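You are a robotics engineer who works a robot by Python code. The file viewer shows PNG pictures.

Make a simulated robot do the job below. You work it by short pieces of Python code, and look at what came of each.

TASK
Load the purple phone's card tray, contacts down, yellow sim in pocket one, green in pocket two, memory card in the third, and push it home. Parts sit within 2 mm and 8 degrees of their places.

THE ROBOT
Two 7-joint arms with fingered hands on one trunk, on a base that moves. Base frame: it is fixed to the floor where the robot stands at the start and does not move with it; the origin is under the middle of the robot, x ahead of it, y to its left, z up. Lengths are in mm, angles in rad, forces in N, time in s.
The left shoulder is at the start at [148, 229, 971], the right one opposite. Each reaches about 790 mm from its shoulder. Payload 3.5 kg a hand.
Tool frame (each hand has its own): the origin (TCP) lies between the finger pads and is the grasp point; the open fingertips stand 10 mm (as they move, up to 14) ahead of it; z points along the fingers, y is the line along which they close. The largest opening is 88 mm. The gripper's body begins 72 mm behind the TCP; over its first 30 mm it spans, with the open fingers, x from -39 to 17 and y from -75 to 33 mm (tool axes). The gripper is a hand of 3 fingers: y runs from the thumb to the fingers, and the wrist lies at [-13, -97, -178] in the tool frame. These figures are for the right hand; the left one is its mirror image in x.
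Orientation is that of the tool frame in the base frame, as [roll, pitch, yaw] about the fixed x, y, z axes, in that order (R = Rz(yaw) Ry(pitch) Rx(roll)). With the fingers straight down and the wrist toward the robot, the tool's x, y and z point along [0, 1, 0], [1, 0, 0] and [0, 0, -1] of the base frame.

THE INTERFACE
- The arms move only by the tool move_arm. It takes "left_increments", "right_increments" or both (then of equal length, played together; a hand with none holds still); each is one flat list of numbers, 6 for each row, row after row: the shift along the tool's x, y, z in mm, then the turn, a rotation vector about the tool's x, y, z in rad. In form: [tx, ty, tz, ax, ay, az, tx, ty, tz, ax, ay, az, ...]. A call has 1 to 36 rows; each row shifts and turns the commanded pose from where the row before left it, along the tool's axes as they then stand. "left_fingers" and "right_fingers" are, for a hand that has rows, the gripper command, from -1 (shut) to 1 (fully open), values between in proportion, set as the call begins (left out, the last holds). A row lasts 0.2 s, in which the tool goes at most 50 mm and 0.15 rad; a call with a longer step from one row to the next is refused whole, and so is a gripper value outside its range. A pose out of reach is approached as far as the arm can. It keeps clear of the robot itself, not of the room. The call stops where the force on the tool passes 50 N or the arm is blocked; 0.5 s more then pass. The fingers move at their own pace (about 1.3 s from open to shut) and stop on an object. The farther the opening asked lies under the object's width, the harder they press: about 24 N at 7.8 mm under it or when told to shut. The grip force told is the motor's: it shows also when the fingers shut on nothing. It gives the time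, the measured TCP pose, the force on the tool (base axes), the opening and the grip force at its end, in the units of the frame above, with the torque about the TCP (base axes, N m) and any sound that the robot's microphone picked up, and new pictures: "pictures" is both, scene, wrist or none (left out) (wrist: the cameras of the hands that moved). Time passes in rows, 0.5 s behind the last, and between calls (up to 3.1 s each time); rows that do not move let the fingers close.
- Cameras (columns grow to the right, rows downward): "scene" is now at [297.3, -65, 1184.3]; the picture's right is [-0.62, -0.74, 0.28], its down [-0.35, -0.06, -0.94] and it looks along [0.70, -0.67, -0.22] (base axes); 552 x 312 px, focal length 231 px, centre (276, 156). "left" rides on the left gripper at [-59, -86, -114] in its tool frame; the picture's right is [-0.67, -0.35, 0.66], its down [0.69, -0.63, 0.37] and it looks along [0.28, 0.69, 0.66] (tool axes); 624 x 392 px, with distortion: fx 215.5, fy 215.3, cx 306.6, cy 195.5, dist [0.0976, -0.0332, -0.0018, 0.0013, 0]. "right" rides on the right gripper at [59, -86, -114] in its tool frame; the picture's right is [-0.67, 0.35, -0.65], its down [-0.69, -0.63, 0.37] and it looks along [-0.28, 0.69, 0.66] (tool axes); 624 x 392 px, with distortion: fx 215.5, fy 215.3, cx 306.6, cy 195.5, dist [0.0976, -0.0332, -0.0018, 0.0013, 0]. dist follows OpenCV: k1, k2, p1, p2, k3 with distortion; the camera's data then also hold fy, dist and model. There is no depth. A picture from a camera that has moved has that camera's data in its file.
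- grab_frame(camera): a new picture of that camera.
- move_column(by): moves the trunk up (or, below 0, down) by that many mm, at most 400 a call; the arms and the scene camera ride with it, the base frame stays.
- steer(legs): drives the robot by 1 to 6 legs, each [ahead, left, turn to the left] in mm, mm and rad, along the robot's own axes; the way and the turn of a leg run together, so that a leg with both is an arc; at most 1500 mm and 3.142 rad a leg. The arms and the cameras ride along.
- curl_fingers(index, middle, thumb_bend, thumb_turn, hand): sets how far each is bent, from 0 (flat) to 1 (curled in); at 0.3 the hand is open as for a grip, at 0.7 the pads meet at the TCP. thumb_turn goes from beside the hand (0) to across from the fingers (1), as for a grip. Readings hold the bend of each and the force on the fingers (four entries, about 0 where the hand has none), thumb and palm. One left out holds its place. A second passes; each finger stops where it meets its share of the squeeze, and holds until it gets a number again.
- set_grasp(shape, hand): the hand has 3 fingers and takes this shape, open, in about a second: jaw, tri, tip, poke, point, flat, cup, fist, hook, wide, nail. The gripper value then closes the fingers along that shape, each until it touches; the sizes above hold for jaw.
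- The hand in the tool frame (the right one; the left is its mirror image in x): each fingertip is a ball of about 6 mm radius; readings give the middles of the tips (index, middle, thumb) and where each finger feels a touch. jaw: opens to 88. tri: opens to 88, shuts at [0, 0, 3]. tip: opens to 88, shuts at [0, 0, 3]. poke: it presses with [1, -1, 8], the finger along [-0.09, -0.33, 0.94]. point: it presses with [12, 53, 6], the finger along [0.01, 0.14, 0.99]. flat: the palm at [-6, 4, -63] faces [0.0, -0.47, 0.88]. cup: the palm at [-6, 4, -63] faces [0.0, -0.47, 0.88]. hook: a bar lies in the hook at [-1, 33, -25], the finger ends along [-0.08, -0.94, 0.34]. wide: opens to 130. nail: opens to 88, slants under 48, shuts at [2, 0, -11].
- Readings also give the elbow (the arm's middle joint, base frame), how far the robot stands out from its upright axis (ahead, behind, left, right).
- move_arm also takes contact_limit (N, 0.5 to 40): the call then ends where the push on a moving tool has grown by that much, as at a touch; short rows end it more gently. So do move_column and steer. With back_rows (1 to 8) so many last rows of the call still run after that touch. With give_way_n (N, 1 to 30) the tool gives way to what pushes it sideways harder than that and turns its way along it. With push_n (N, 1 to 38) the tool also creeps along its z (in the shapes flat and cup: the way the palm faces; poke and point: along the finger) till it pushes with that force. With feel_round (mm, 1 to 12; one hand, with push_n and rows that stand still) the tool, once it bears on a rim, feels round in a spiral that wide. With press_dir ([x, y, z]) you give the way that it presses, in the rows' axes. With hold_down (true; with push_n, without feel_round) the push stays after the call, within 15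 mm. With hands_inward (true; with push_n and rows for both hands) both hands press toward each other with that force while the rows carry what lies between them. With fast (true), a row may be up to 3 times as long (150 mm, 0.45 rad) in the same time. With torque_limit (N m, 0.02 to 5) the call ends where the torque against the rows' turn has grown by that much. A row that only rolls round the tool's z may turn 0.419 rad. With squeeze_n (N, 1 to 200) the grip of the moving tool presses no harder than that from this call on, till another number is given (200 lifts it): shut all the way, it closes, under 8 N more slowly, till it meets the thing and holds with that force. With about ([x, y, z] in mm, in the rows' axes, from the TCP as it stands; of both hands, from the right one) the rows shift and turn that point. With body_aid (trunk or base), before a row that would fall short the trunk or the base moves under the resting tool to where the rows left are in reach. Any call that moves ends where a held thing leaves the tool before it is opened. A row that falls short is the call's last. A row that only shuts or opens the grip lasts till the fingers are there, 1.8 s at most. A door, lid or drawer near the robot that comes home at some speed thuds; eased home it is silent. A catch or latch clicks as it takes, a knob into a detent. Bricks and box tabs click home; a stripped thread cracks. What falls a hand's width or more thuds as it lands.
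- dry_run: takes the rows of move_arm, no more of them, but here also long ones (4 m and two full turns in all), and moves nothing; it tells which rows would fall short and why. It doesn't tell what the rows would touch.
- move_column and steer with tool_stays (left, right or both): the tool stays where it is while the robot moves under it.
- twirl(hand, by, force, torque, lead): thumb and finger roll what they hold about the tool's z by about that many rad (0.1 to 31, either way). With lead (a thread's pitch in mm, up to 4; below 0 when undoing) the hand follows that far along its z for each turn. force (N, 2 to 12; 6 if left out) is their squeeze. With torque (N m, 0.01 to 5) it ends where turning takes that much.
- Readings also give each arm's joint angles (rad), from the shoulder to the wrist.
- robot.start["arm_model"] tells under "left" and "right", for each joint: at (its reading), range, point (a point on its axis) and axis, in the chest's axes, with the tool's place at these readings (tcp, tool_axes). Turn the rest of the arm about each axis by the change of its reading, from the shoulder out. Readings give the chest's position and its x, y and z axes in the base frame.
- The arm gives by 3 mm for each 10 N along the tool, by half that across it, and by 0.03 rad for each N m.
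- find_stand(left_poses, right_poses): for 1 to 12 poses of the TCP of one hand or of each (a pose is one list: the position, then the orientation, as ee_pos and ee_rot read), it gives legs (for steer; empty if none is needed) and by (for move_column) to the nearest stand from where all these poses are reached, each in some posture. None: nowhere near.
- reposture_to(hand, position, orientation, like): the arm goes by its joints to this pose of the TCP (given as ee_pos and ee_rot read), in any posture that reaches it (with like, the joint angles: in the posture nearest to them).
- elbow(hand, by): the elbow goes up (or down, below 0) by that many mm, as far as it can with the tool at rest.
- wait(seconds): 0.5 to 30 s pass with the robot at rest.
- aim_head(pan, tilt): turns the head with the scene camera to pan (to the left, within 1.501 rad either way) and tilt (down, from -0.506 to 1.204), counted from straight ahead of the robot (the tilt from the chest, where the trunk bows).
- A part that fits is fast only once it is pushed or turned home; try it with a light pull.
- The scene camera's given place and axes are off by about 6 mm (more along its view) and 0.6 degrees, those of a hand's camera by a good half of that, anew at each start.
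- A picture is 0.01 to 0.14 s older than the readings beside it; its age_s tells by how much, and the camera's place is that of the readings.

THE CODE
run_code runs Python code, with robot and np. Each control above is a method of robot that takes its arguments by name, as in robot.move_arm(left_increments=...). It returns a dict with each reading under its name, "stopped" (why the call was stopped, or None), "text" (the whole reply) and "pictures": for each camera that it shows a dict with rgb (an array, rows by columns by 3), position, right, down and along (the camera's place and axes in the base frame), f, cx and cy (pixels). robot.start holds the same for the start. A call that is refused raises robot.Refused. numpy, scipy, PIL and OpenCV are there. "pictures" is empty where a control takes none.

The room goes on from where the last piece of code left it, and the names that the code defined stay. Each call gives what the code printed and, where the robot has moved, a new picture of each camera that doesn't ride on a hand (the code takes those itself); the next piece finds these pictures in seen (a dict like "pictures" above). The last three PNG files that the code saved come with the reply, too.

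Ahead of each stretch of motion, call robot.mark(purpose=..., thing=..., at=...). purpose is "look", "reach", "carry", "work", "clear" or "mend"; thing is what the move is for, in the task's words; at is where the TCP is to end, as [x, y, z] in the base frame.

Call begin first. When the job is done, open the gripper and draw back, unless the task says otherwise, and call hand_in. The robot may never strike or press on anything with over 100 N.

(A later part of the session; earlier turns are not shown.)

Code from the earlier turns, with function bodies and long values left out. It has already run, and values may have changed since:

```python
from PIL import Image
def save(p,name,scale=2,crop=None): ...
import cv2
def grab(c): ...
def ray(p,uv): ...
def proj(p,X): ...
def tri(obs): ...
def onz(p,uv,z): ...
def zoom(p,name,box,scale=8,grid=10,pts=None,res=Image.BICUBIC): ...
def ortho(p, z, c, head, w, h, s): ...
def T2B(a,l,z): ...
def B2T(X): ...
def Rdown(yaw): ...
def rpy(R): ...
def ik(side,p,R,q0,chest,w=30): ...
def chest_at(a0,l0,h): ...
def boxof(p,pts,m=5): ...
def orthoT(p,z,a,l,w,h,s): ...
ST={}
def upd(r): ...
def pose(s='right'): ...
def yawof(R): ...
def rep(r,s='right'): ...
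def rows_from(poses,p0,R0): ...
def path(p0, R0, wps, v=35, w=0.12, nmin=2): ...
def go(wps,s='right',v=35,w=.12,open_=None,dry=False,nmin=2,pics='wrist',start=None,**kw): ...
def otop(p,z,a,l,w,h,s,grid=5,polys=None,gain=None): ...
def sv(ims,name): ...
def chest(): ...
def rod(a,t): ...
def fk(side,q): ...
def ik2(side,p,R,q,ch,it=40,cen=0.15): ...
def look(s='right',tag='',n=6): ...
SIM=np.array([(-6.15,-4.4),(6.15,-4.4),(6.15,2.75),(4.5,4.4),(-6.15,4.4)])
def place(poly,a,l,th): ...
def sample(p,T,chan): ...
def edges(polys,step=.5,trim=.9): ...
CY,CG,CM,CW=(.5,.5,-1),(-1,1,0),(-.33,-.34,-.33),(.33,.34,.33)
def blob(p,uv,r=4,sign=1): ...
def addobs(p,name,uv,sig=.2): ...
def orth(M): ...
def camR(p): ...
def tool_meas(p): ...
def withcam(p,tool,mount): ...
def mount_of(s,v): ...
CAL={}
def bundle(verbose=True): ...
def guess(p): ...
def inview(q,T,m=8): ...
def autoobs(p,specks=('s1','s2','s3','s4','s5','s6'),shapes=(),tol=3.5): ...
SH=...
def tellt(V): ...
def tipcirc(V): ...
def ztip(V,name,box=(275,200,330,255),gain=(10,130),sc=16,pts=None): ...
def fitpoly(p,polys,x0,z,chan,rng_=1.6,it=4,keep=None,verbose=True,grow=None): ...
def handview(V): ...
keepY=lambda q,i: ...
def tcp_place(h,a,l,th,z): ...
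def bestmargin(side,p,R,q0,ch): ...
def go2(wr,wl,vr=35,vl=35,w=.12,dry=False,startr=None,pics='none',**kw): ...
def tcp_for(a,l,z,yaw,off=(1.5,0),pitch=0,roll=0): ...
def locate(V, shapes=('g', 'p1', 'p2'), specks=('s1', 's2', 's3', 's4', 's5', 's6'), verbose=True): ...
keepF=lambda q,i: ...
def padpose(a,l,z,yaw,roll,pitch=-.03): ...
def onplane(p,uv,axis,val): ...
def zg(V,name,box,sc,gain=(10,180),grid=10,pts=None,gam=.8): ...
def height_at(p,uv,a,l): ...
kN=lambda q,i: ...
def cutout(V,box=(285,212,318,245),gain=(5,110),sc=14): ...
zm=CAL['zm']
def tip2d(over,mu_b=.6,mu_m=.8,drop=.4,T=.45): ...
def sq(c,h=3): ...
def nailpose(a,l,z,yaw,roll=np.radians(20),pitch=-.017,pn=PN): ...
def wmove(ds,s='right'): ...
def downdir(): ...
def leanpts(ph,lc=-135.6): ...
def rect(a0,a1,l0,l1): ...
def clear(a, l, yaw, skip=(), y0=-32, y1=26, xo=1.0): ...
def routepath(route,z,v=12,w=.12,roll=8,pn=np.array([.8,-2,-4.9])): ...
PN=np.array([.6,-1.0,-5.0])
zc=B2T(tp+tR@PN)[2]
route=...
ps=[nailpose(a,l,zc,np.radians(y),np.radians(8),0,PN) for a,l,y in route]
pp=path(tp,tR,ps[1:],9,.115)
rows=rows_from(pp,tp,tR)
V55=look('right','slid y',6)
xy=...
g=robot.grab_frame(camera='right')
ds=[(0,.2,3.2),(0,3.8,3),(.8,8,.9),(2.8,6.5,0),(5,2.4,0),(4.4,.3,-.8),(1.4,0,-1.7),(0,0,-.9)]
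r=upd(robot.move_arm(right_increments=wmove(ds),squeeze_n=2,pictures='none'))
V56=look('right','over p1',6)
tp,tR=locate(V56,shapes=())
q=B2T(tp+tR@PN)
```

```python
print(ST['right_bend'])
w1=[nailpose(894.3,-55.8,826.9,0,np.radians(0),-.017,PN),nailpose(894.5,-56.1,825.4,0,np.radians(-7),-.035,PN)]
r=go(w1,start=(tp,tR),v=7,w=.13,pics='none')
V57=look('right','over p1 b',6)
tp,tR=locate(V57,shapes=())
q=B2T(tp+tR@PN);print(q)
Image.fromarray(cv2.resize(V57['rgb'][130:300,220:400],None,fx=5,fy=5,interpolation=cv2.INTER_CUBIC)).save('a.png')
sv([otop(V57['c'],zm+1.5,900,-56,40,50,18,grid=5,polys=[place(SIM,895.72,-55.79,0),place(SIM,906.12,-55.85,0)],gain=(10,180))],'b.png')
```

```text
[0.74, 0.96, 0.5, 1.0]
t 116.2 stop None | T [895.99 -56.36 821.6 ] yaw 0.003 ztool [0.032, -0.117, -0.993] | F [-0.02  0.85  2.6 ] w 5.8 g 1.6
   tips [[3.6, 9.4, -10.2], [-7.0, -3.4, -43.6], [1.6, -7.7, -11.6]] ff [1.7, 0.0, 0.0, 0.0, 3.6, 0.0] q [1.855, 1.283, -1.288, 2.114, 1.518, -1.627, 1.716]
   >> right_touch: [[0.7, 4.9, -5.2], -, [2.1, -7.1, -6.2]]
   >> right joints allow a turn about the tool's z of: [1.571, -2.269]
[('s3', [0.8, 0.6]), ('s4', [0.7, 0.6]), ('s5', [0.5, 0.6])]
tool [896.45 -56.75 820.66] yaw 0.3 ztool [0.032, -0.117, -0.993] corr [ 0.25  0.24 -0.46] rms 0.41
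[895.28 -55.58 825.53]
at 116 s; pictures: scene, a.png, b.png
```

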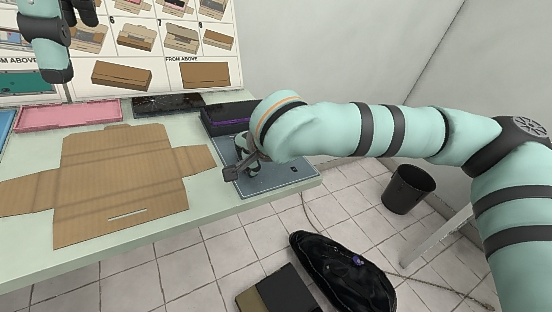

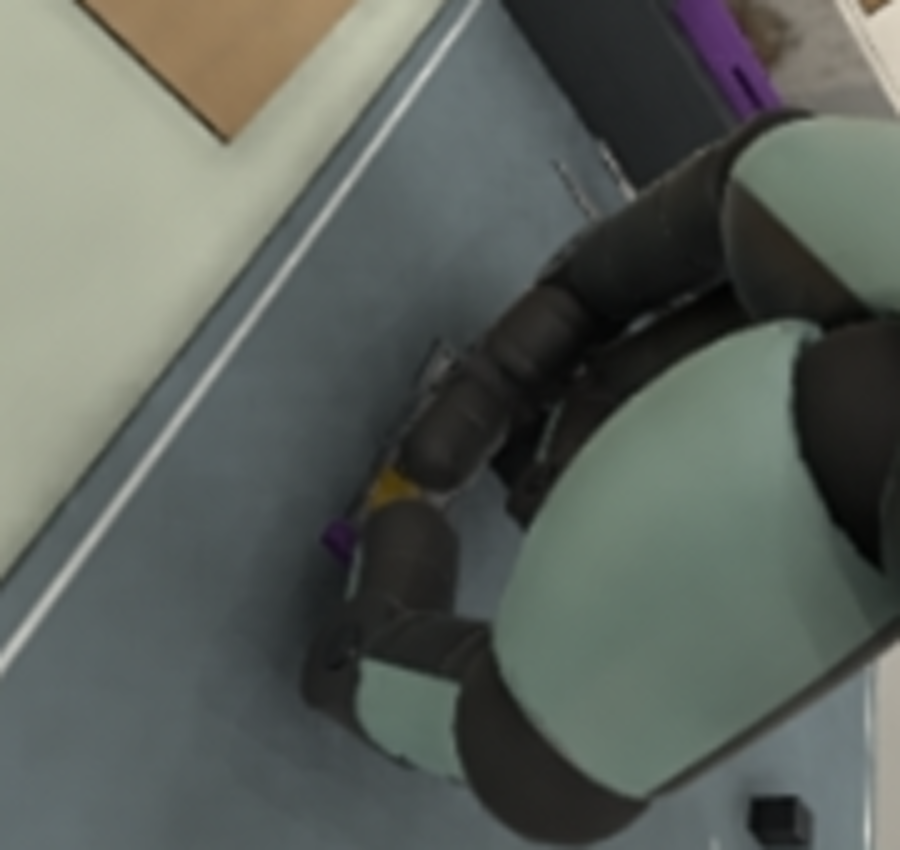

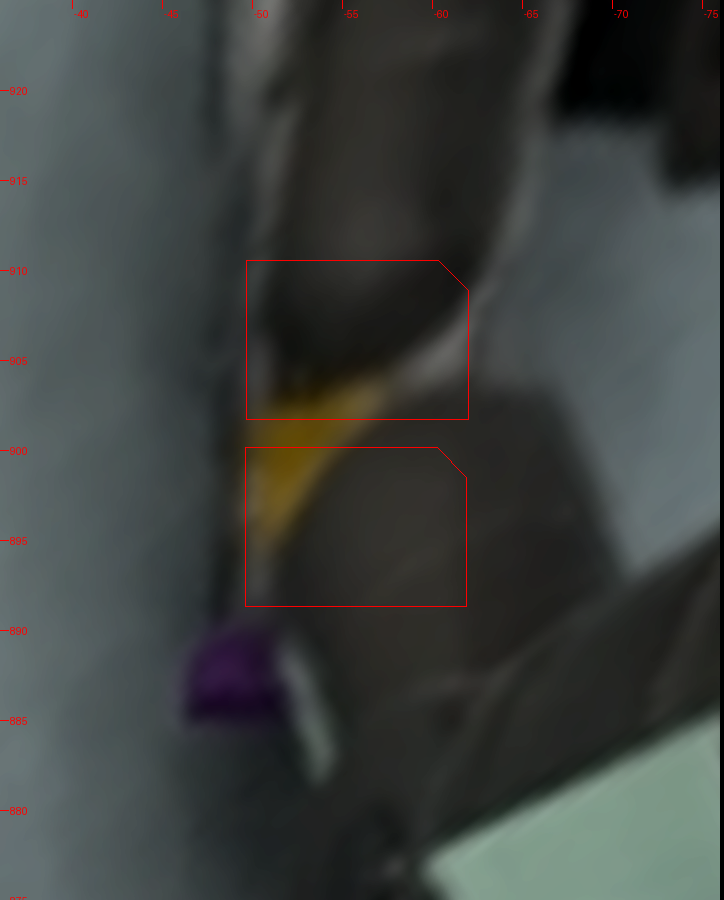

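```python
w1=[nailpose(895.1,-55.6,826.5,0,np.radians(-4),-.035,PN),nailpose(894.1,-55.65,826.6,0,np.radians(-1),-.035,PN)]
r=go(w1,start=(tp,tR),v=7,w=.13,pics='none',nmin=2)
V58=look('right','over p1 c',6)
tp,tR=locate(V58,shapes=())
q=B2T(tp+tR@PN);print(q)
sv([otop(V58['c'],z,897,-55,26,36,22,grid=2,polys=[place(SIM,895.72,-55.79,0)],gain=(10,150)) for z in (zm+1.5,B2T(tp)[2]+5.9)],'b.png')
```

```text
t 117.1 stop None | T [896.73 -57.14 820.5 ] yaw 0.003 ztool [0.038, -0.023, -0.999] | F [ 0.44  0.5  -0.5 ] w 5.3 g 1.8
   tips [[3.6, 9.4, -10.2], [-7.0, -3.4, -43.6], [1.6, -7.7, -11.6]] ff [1.5, 0.1, 0.0, 0.1, 1.8, 0.0] q [1.81, 1.332, -1.248, 2.124, 1.497, -1.513, 1.682]
   >> right_touch: [[-0.2, 5.2, -5.6], -, [0.4, -4.6, -5.9]]
   >> right joints allow a turn about the tool's z of: [1.571, -2.094]
[('s3', [0.1, -0.5]), ('s4', [0.2, -0.7]), ('s5', [0.4, -1.1]), ('s6', [0.3, -1.0])]
tool [895.94 -57.6  820.63] yaw 0.2 ztool [0.038, -0.023, -0.999] corr [-0.49 -0.09 -0.13] rms 0.39
[894.75 -56.89 825.57]
at 117 s; pictures: scene, b.png
```

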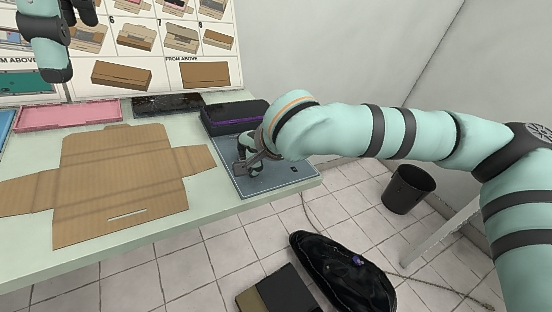

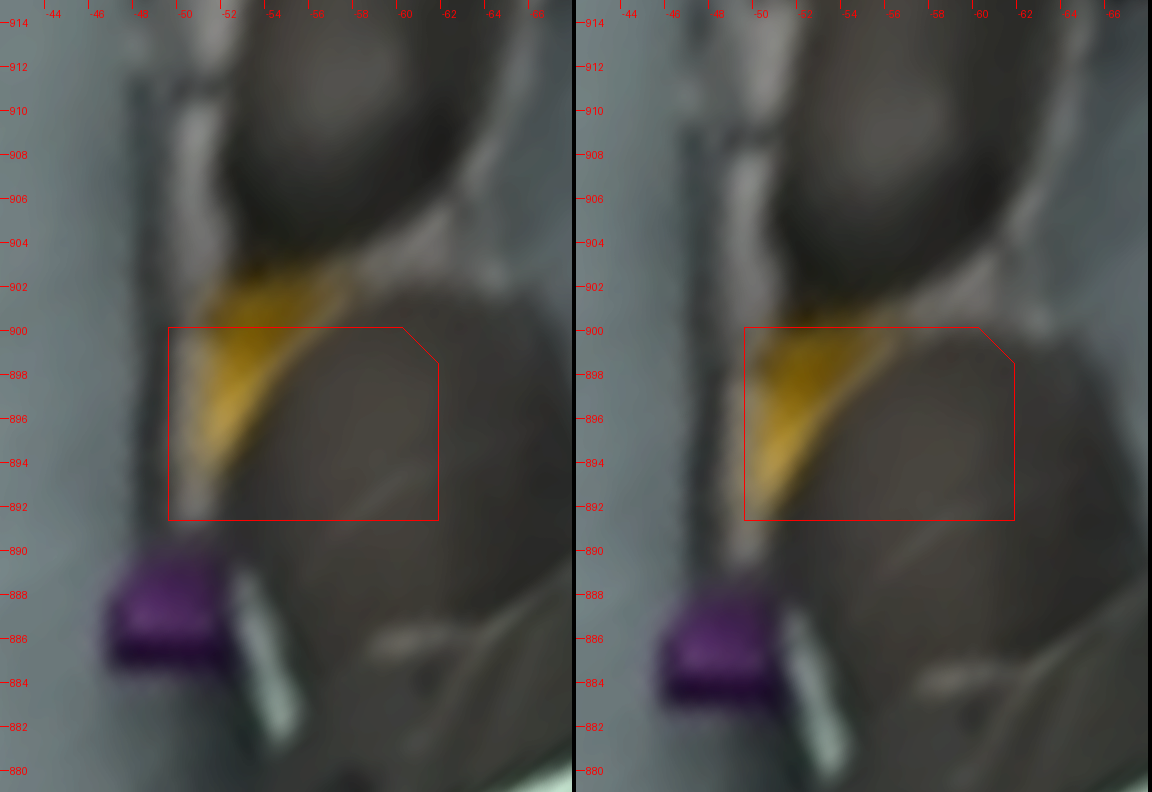

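```python
r=upd(robot.move_arm(right_increments=wmove([(-.45,.9,-.1)]),pictures='none'));rep(r)
V59=look('right','over p1 d',6)
tp,tR=locate(V59,shapes=())
q=B2T(tp+tR@PN);print(q)
sv([otop(V59['c'],z,897,-55,26,36,22,grid=2,polys=[place(SIM,895.72,-55.79,0)],gain=(10,150)) for z in (zm+1.5,B2T(tp)[2]+5.9)],'b.png')
```

```text
t 117.5 stop None | T [895.14 -56.38 821.6 ] yaw 0.003 ztool [0.038, -0.023, -0.999] | F [ 1.12 -0.63  2.3 ] w 5.2 g 1.8
   tips [[3.6, 9.4, -10.2], [-7.0, -3.4, -43.6], [1.5, -9.0, -12.2]] ff [1.3, 0.0, 0.0, 0.0, 3.7, 0.1] q [1.81, 1.33, -1.248, 2.126, 1.496, -1.515, 1.686]
   >> right_touch: [[-1.1, 5.4, -5.8], -, [0.9, -6.7, -5.8]]
   >> right joints allow a turn about the tool's z of: [1.571, -2.269]
[('s3', [0.8, 0.5]), ('s4', [0.7, 0.6]), ('s5', [0.6, 0.5])]
tool [895.36 -56.58 820.99] yaw 0.2 ztool [0.038, -0.023, -0.999] corr [ 0.2   0.31 -0.42] rms 0.37
[894.16 -55.87 825.93]
at 117 s; pictures: scene, b.png
```

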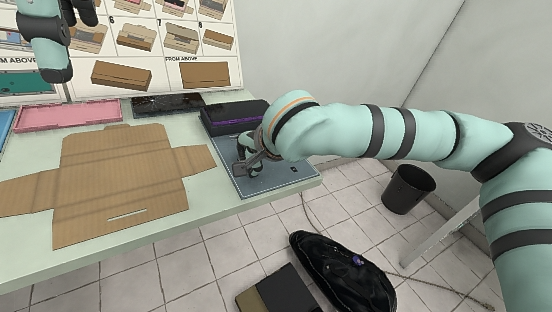

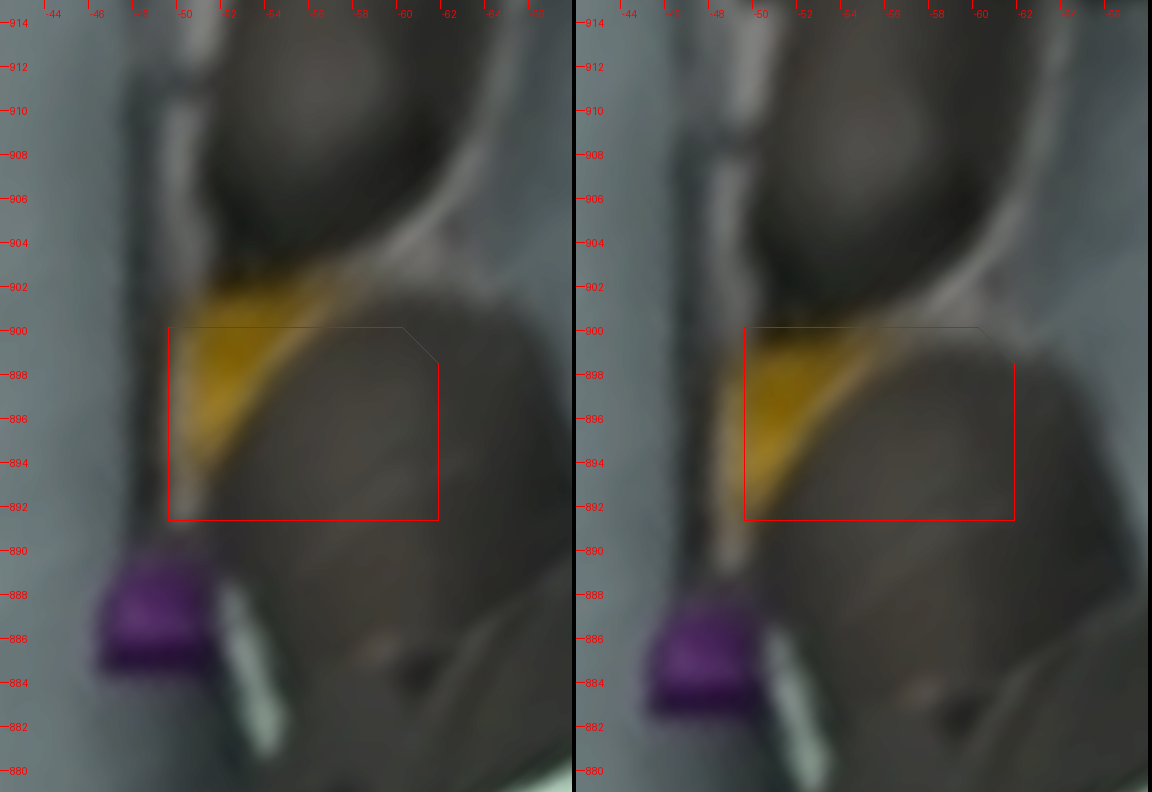

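```python
r=upd(robot.move_arm(right_increments=wmove([(0,.1,.7),(0,.4,0)]),pictures='none'));rep(r)
V60=look('right','over p1 e',6)
tp,tR=locate(V60,shapes=())
q=B2T(tp+tR@PN);print(q)
sv([otop(V60['c'],z,897,-55,26,36,22,grid=2,polys=[place(SIM,895.72,-55.79,0)],gain=(10,150)) for z in (zm+1.5,B2T(tp)[2]+5.9)],'b.png')
```

```text
t 117.9 stop None | T [895.19 -56.25 821.8 ] yaw 0.002 ztool [0.039, -0.02, -0.999] | F [ 0.26 -0.11  2.6 ] w 5.0 g 1.9
   tips [[3.6, 9.4, -10.2], [-7.0, -3.4, -43.6], [1.5, -9.0, -12.2]] ff [1.2, 0.0, 0.0, 0.1, 4.1, 0.1] q [1.81, 1.33, -1.248, 2.124, 1.497, -1.515, 1.686]
   >> right_touch: [[-1.0, 5.6, -4.5], -, [1.0, -6.7, -4.9]]
   >> right joints allow a turn about the tool's z of: [1.571, -2.269]
[('s3', [0.7, 0.4]), ('s4', [0.6, 0.8]), ('s5', [0.5, 0.7]), ('s6', [0.7, 0.7])]
tool [895.46 -56.52 821.25] yaw 0.1 ztool [0.038, -0.021, -0.999] corr [ 0.26  0.28 -0.34] rms 0.33
[894.27 -55.81 826.19]
at 118 s; pictures: scene, b.png
```

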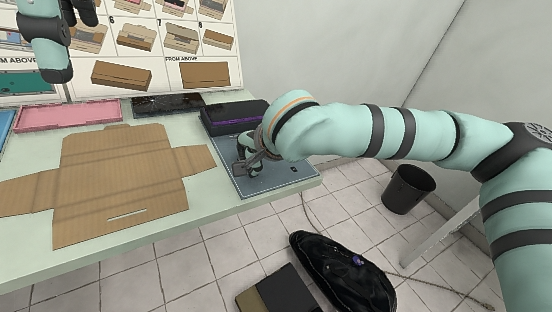

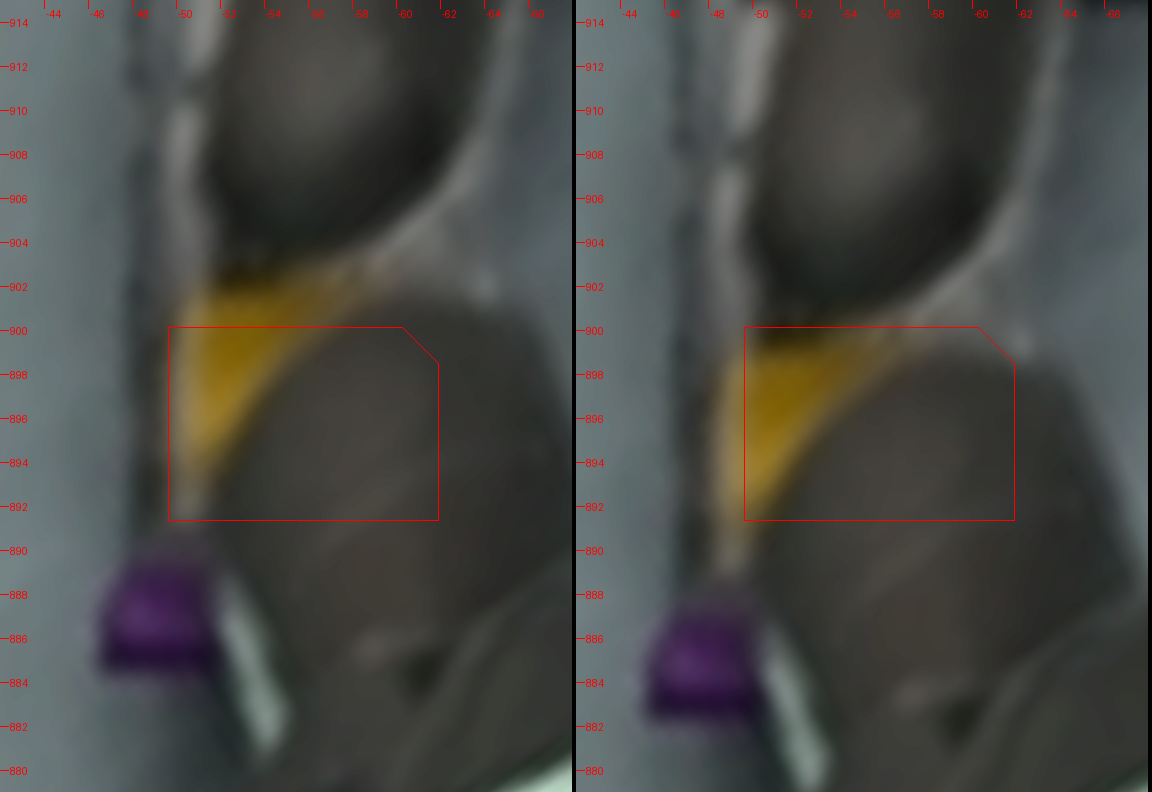

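```python
r=upd(robot.move_arm(right_increments=wmove([(0,0,1.0)]),pictures='none'));rep(r)
robot.mark(purpose='clear',thing='yellow sim',at=[float(x) for x in T2B(895,-58,831)])
r=upd(robot.move_arm(right_increments=wmove([(0,0,0),(0,0,0),(0,0,1.5),(-2,-2,3),(-3,-4,3)]),right_fingers=13/44-1,pictures='none'));rep(r)
V61=look('right','released p1',6)
tp,tR=locate(V61,shapes=())
Image.fromarray(cv2.resize(V61['rgb'][130:300,220:400],None,fx=5,fy=5,interpolation=cv2.INTER_CUBIC)).save('a.png')
sv([otop(V61['c'],zm+1.5,900,-55,36,46,20,grid=2,polys=[place(SIM,895.72,-55.79,0)],gain=(10,170))],'b.png')
```

```text
t 118.4 stop None | T [895.32 -57.38 821.4 ] yaw 0.002 ztool [0.039, -0.02, -0.999] | F [0.54 0.   1.1 ] w 4.8 g 2.1
   tips [[2.2, 8.1, -9.4], [-7.0, -3.4, -43.6], [1.8, -9.8, -10.9]] ff [1.0, 0.0, 0.0, 0.0, 2.2, 0.0] q [1.812, 1.332, -1.248, 2.128, 1.501, -1.517, 1.688]
   >> right_touch: [[-0.9, 5.2, -4.9], -, [-0.2, -7.2, -5.0]]
   >> right joints allow a turn about the tool's z of: [1.571, -2.094]
t 120.6 stop None | T [890.41 -60.97 828.5 ] yaw 0.002 ztool [0.04, -0.02, -0.999] | F [-0.37  0.93  0.2 ] w 12.6 g 0.0
   tips [[3.8, 12.0, -10.2], [-7.4, -2.6, -39.6], [2.1, -12.8, -12.3]] ff [0.0, 0.1, 0.1, 0.0, 0.1, 0.0] q [1.819, 1.36, -1.237, 2.145, 1.522, -1.517, 1.677]
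   >> right joints allow a turn about the tool's z of: [1.571, -2.094]
[('s3', [0.5, 1.2]), ('s5', [-0.6, 0.8]), ('s6', [0.3, 1.1])]
tool [890.56 -61.69 828.67] yaw 0.1 ztool [0.039, -0.021, -0.999] corr [ 0.64 -0.01 -0.21] rms 0.75
at 121 s; pictures: scene, a.png, b.png
```

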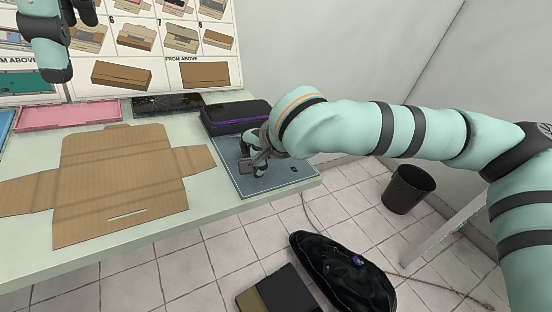

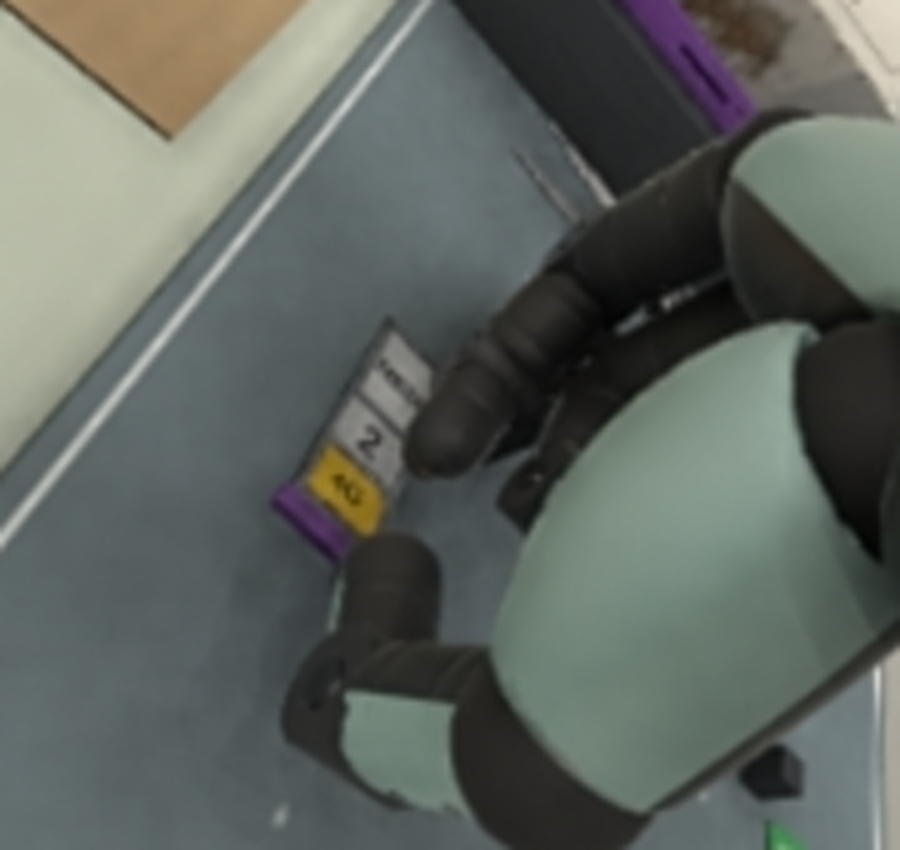

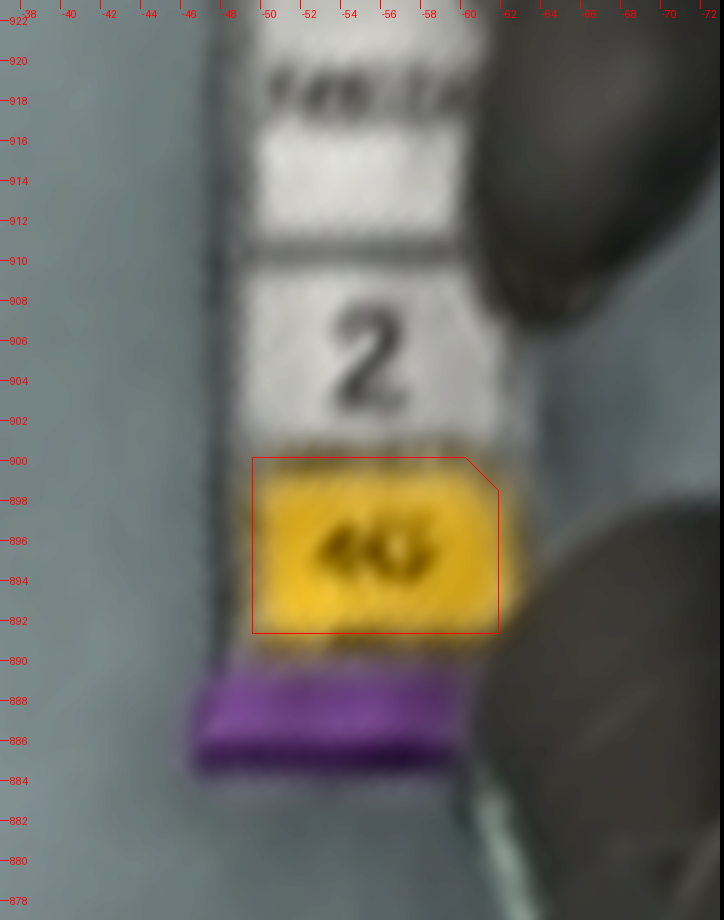

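```python
print(SH['p2'][1:], SH['p2'][0].tolist(), CY, CW, CG, CM)
V62=look('right','released p1',16);V62['c']=dict(V61['c']);V62['c']['fl']=V62['fl'];V62['c']['rgb']=V62['rgb']
xy=fitpoly(V62['c'],[SIM],(895.5,-56.1,0),823.55+.67,CY)
x2=fitpoly(V62['c'],[SH['p2'][0]],(905.8,-55.8,0),823.55,SH['p2'][2],keep=lambda q,i:not(q[0]>4.4 and q[1]>0) and not q[1]<-4)
lum=np.array([.4,.5,.1])
sv([otop(V62['c'],824.2,900,-55,26,36,24,grid=2,polys=[place(SIM,*xy[:3])],gain=(30,190)),otop(V62['c'],823.55,900,-55,26,36,24,grid=2,polys=[place(SH['p2'][0],*x2[:3])],gain=(30,190))],'b.png')
```

```text
(0, (0.33, 0.34, 0.33)) [[-6.15, -4.4], [6.15, -4.4], [6.15, 2.75], [4.5, 4.4], [-6.15, 4.4]] (0.5, 0.5, -1) (0.33, 0.34, 0.33) (-1, 1, 0) (-0.33, -0.34, -0.33)
fit a 895.24 l -56.03 th 2.62 deg grow -0.19  rms 0.16 n 68/68
fit a 905.51 l -55.87 th -1.24 deg grow 0.23  rms 0.14 n 41/41
at 121 s; pictures: b.png
```

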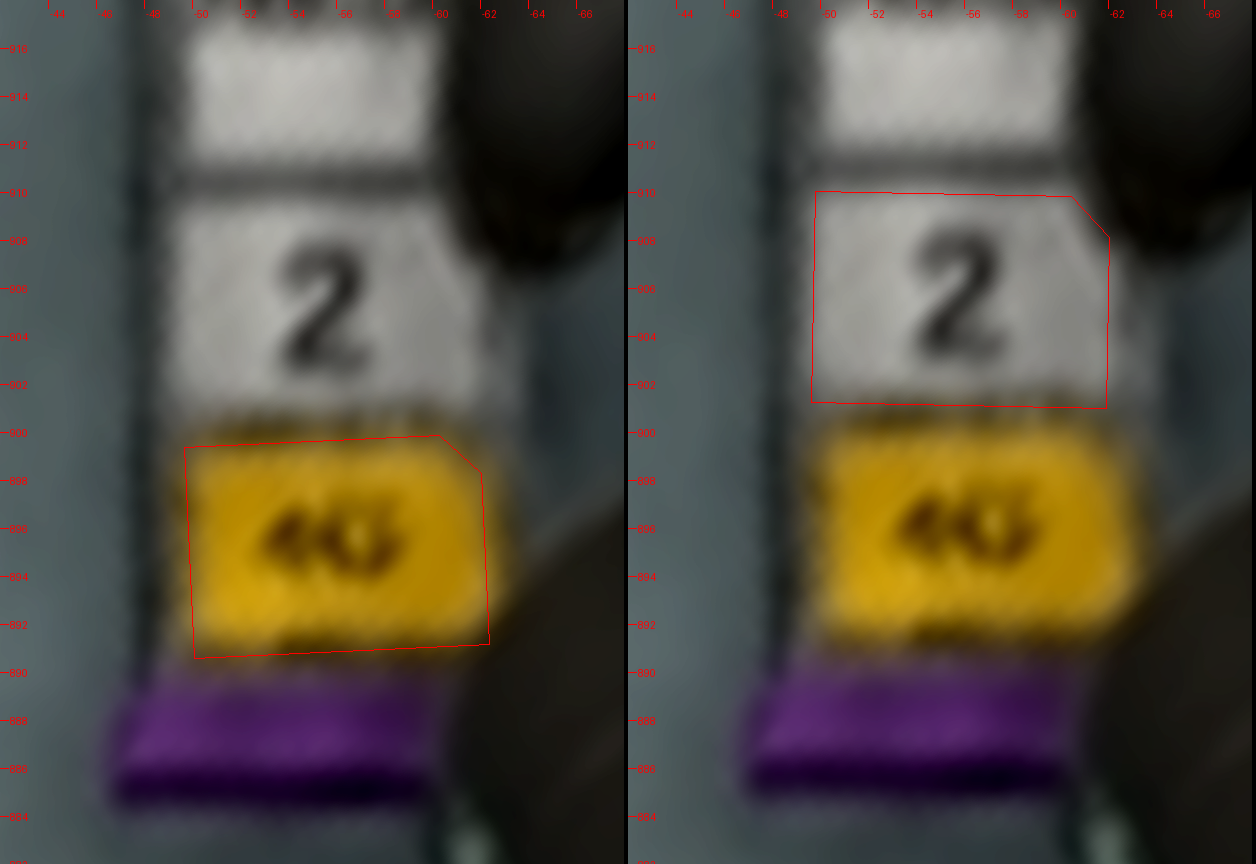

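```python
PN2=np.array([-1.5,-.5,-5.3]);rd=np.radians
G=CAL['X']['g'];print(G,np.degrees(SH['g'][1]))
wp=[nailpose(888,-76,842,rd(12),rd(1),-.02,PN2),nailpose(897,-150,841,rd(82),rd(7),0,PN2),nailpose(904.3,-165.3,833.5,rd(97),rd(8),0,PN2),nailpose(G[0],G[1],826.8,rd(98.6),rd(8),0,PN2)]
go(wp,start=(tp,tR),v=12,w=.125,dry=True)
robot.mark(purpose='reach',thing='green sim',at=[float(x) for x in nailpose(G[0],G[1],zm,rd(98.6),rd(8),0,PN2)[0]])
r=go(wp,start=(tp,tR),v=12,w=.125,open_=16,pics='none')
V63=look('right','hover g',8)
tp,tR=locate(V63,shapes=())
print(B2T(tp+tR@PN2))
Image.fromarray(cv2.resize(V63['rgb'],None,fx=2,fy=2,interpolation=cv2.INTER_CUBIC)).save('a.png')
sv([otop(V63['c'],zm+.7,905,-162,50,50,14,grid=5,polys=[place(SIM,G[0],G[1],rd(8.6))]),otop(V63['c'],824.2,905,-56,30,50,14,grid=5,polys=[place(SIM,*xy[:3])])],'b.png')
```

```text
[ 904.81 -165.74  823.41] 8.6
16 every row is in reach
right fingertips at the last pose, as now bent (base frame): [[776.0, -477.0, 832.0], [787.0, -495.0, 861.0], [772.0, -502.0, 834.0]]
t 124.2 stop None | T [ 902.25 -165.82  821.1 ] yaw 1.712 ztool [-0.143, -0.02, -0.99] | F [ 0.41 -0.48 -0.3 ] w 15.4 g 0.1
   tips [[1.7, 14.1, -10.1], [-7.4, -2.6, -39.6], [2.2, -13.9, -11.9]] ff [0.1, 0.0, 0.1, 0.0, 0.0, 0.1] q [1.534, 1.11, -0.744, 1.115, 2.859, -2.292, -0.443]
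   >> right joints allow a turn about the tool's z of: [3.665, 0.0]
[('s4', [-0.2, 1.0]), ('s5', [-0.1, 1.0]), ('s6', [0.1, 1.9])]
tool [ 901.24 -165.51  821.07] yaw 98.1 ztool [-0.141, -0.02, -0.99] corr [-0.71  0.58  0.39] rms 0.64
[ 903.53 -165.69  826.1 ]
at 124 s; pictures: scene, a.png, b.png
```

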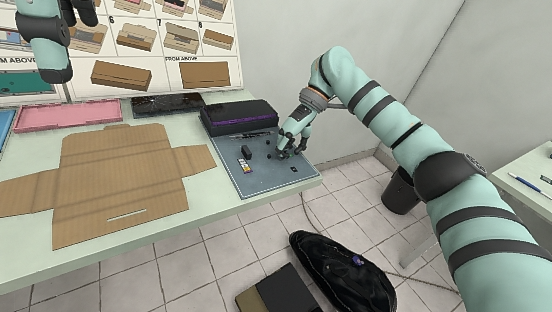

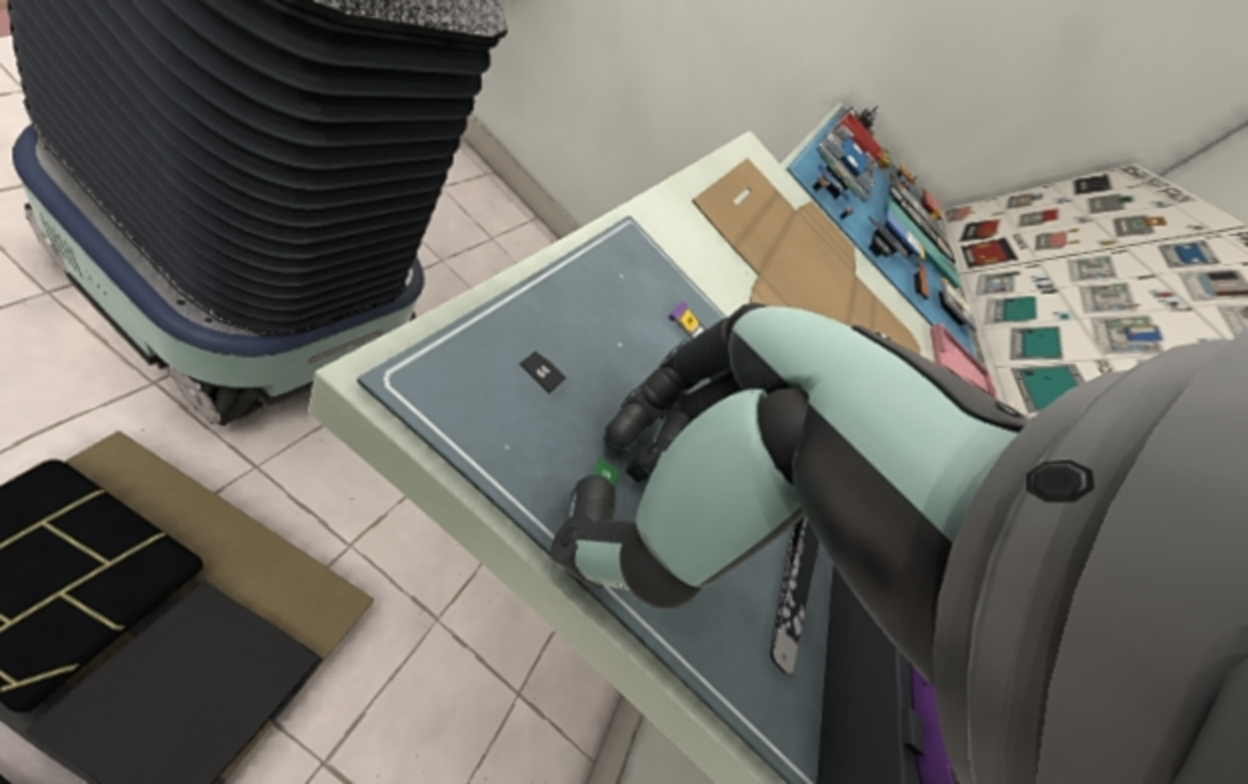

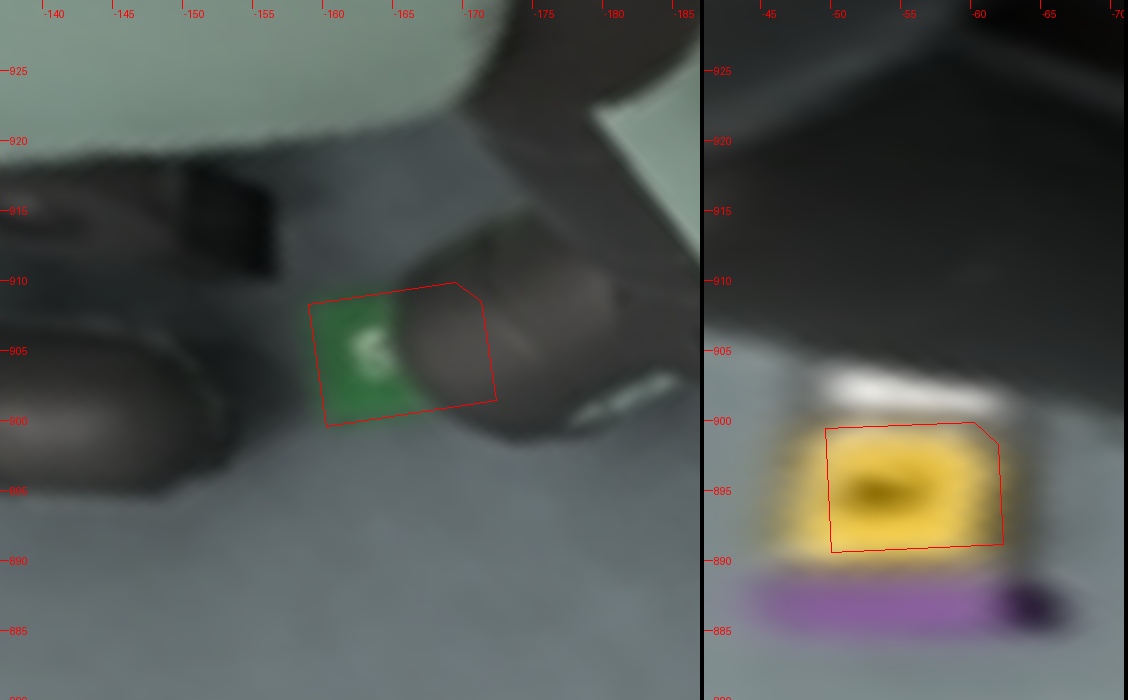

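```python
rows=wmove([(.6,0,-1.3),(.3,0,-1.2),(0,0,0),(0,0,0),(0,0,0)])
r=upd(robot.move_arm(right_increments=rows,push_n=5,press_dir=downdir(),pictures='none'));rep(r)
V64=look('right','pressed g',6)
tp,tR=locate(V64,shapes=())
print(B2T(tp+tR@PN2))
sv([otop(V64['c'],zm+.7,905,-162,50,50,14,grid=5,polys=[place(SIM,G[0],G[1],rd(8.6))])],'b.png')
```

```text
t 125.4 stop None | T [ 902.41 -165.43  817.7 ] yaw 1.721 ztool [-0.143, -0.017, -0.99] | F [-0.33 -0.24  6.5 ] w 16.2 g 0.0
   tips [[2.2, 14.6, -11.0], [-7.4, -2.6, -39.6], [2.2, -13.9, -11.9]] ff [2.1, 0.0, 0.1, 0.0, 3.6, 0.0] q [1.532, 1.1, -0.747, 1.1, 2.857, -2.297, -0.456]
   >> right_touch: [[0.9, 13.3, -5.4], -, [-1.7, -9.5, -6.3]]
   >> right joints allow a turn about the tool's z of: [3.665, 0.0]
[('s4', [-0.4, 0.4]), ('s5', [-0.1, 0.6]), ('s6', [-0.5, 1.0])]
tool [ 902.22 -165.15  817.43] yaw 98.6 ztool [-0.142, -0.019, -0.99] corr [-0.17  0.48  0.26] rms 0.42
[ 904.52 -165.32  822.46]
at 125 s; pictures: scene, b.png
```

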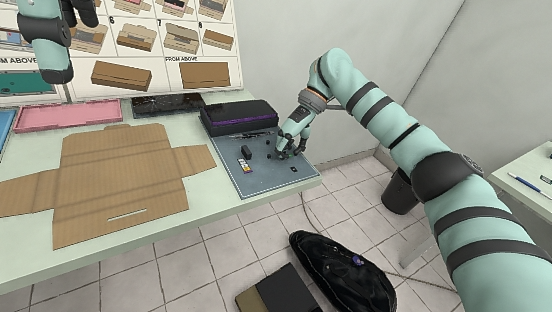

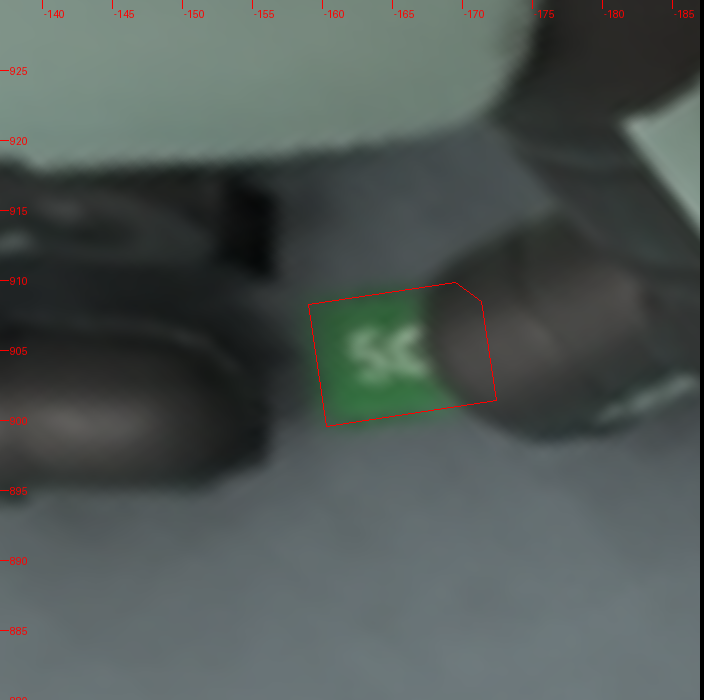

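```python
r=upd(robot.move_arm(right_increments=[0]*6*6,right_fingers=-1,squeeze_n=5.5,push_n=5,press_dir=downdir(),pictures='none'));rep(r)
V65=look('right','shut g',8)
tp,tR=locate(V65,shapes=())
print(B2T(tp+tR@PN2))
sv([otop(V65['c'],zm+.7,905,-162,40,40,20,grid=5,polys=[place(SIM,G[0],G[1],rd(8.6))],gain=(10,150))],'b.png')
```

```text
t 126.9 stop None | T [ 902.24 -165.28  817.4 ] yaw 1.721 ztool [-0.143, -0.017, -0.99] | F [-0.35  1.15  4.  ] w 8.6 g 5.2
   tips [[2.7, 8.8, -10.5], [-6.7, -2.8, -45.1], [1.5, -12.3, -12.5]] ff [7.2, 0.0, 0.0, 0.0, 6.4, 0.0] q [1.532, 1.1, -0.747, 1.101, 2.855, -2.295, -0.454]
   >> right_touch: [[1.1, 6.5, -5.8], -, [-1.2, -7.9, -5.8]]
   >> right joints allow a turn about the tool's z of: [3.665, 0.0]
[('s3', [-4.9, -1.9]), ('s4', [-0.4, 0.1]), ('s5', [-0.4, -0.1]), ('s6', [-0.9, 0.8])]
tool [ 902.73 -165.04  817.99] yaw 98.5 ztool [-0.143, -0.019, -0.99] corr [0.4  0.26 0.37] rms 4.16
[ 905.03 -165.21  823.02]
at 127 s; pictures: scene, b.png
```

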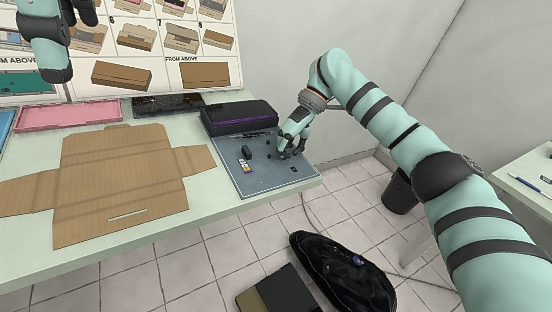

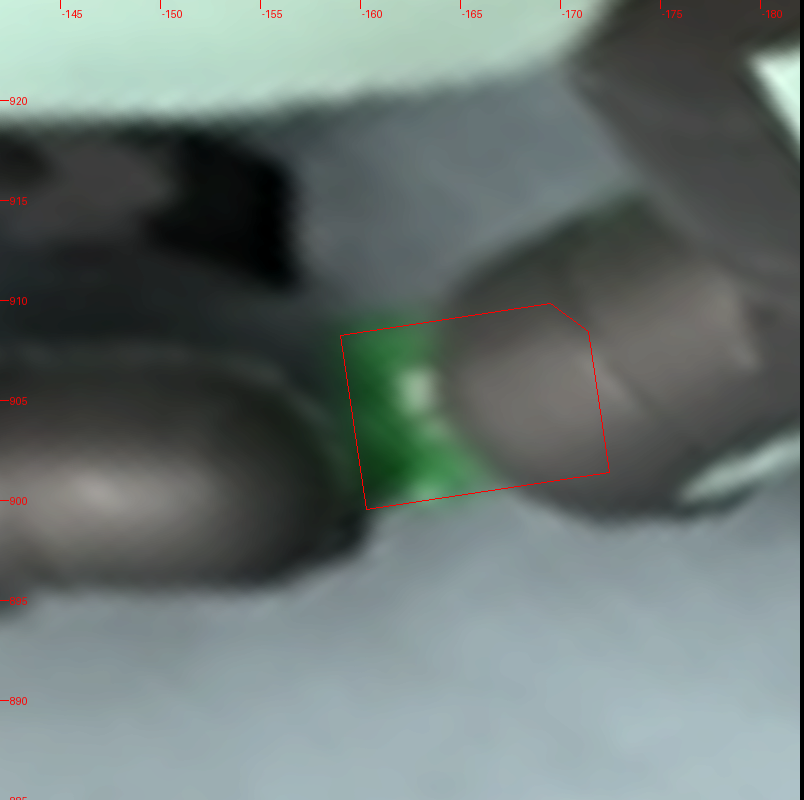

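```python
tp,tR=locate(V65,shapes=(),specks=('s4','s5','s6'))
q=B2T(tp+tR@PN2);print(q);zc=q[2]
route=[(900.3,-150,95),(898.5,-120,91),(899.5,-86,89.3)]
ps=[nailpose(a,l,zc,rd(y),rd(8),0,PN2) for a,l,y in route]
pp=path(tp,tR,ps,9,.115);rows=rows_from(pp,tp,tR);print(len(pp))
robot.mark(purpose='carry',thing='green sim',at=[float(x) for x in nailpose(905.5,-55.8,zm+1.5,rd(89.3),rd(8),0,PN2)[0]])
r=upd(robot.move_arm(right_increments=rows,squeeze_n=3,push_n=1.5,press_dir=downdir(),pictures='none'));rep(r)
V66=look('right','slid g',10)
tp,tR=locate(V66,shapes=(),specks=('s4','s5','s6'))
q=B2T(tp+tR@PN2);print(q)
Image.fromarray(cv2.resize(V66['rgb'],None,fx=2,fy=2,interpolation=cv2.INTER_CUBIC)).save('a.png')
sv([otop(V66['c'],zm+.7,900,-72,60,44,18,grid=5,gain=(10,170))],'b.png')
```

```text
[('s4', [-0.4, 0.1]), ('s5', [-0.4, -0.1]), ('s6', [-0.9, 0.8])]
tool [ 902.45 -164.63  817.61] yaw 98.5 ztool [-0.143, -0.019, -0.99] corr [ 0.12  0.67 -0.01] rms 0.50
[ 904.75 -164.8   822.63]
10
t 129.3 stop None | T [897.59 -85.56 817.4 ] yaw 1.557 ztool [-0.143, -0.003, -0.99] | F [-0.09 -1.11  2.1 ] w 8.1 g 2.9
   tips [[3.0, 7.8, -11.9], [-6.7, -2.8, -45.1], [2.1, -13.8, -12.0]] ff [3.2, 0.1, 0.0, 0.0, 3.4, 0.2] q [1.48, 1.07, -0.698, 1.374, 2.62, -1.969, -0.284]
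   >> right_touch: [[0.0, 4.9, -5.2], -, [-1.4, -7.9, -5.4]]
   >> right joints allow a turn about the tool's z of: [3.316, -0.349]
[('s4', [1.3, 0.3]), ('s5', [1.2, 0.3])]
tool [897.17 -86.11 817.72] yaw 89.3 ztool [-0.141, -0.003, -0.99] corr [-0.69 -0.22 -0.18] rms 0.45
[899.4  -86.61 822.76]
at 129 s; pictures: scene, a.png, b.png
```

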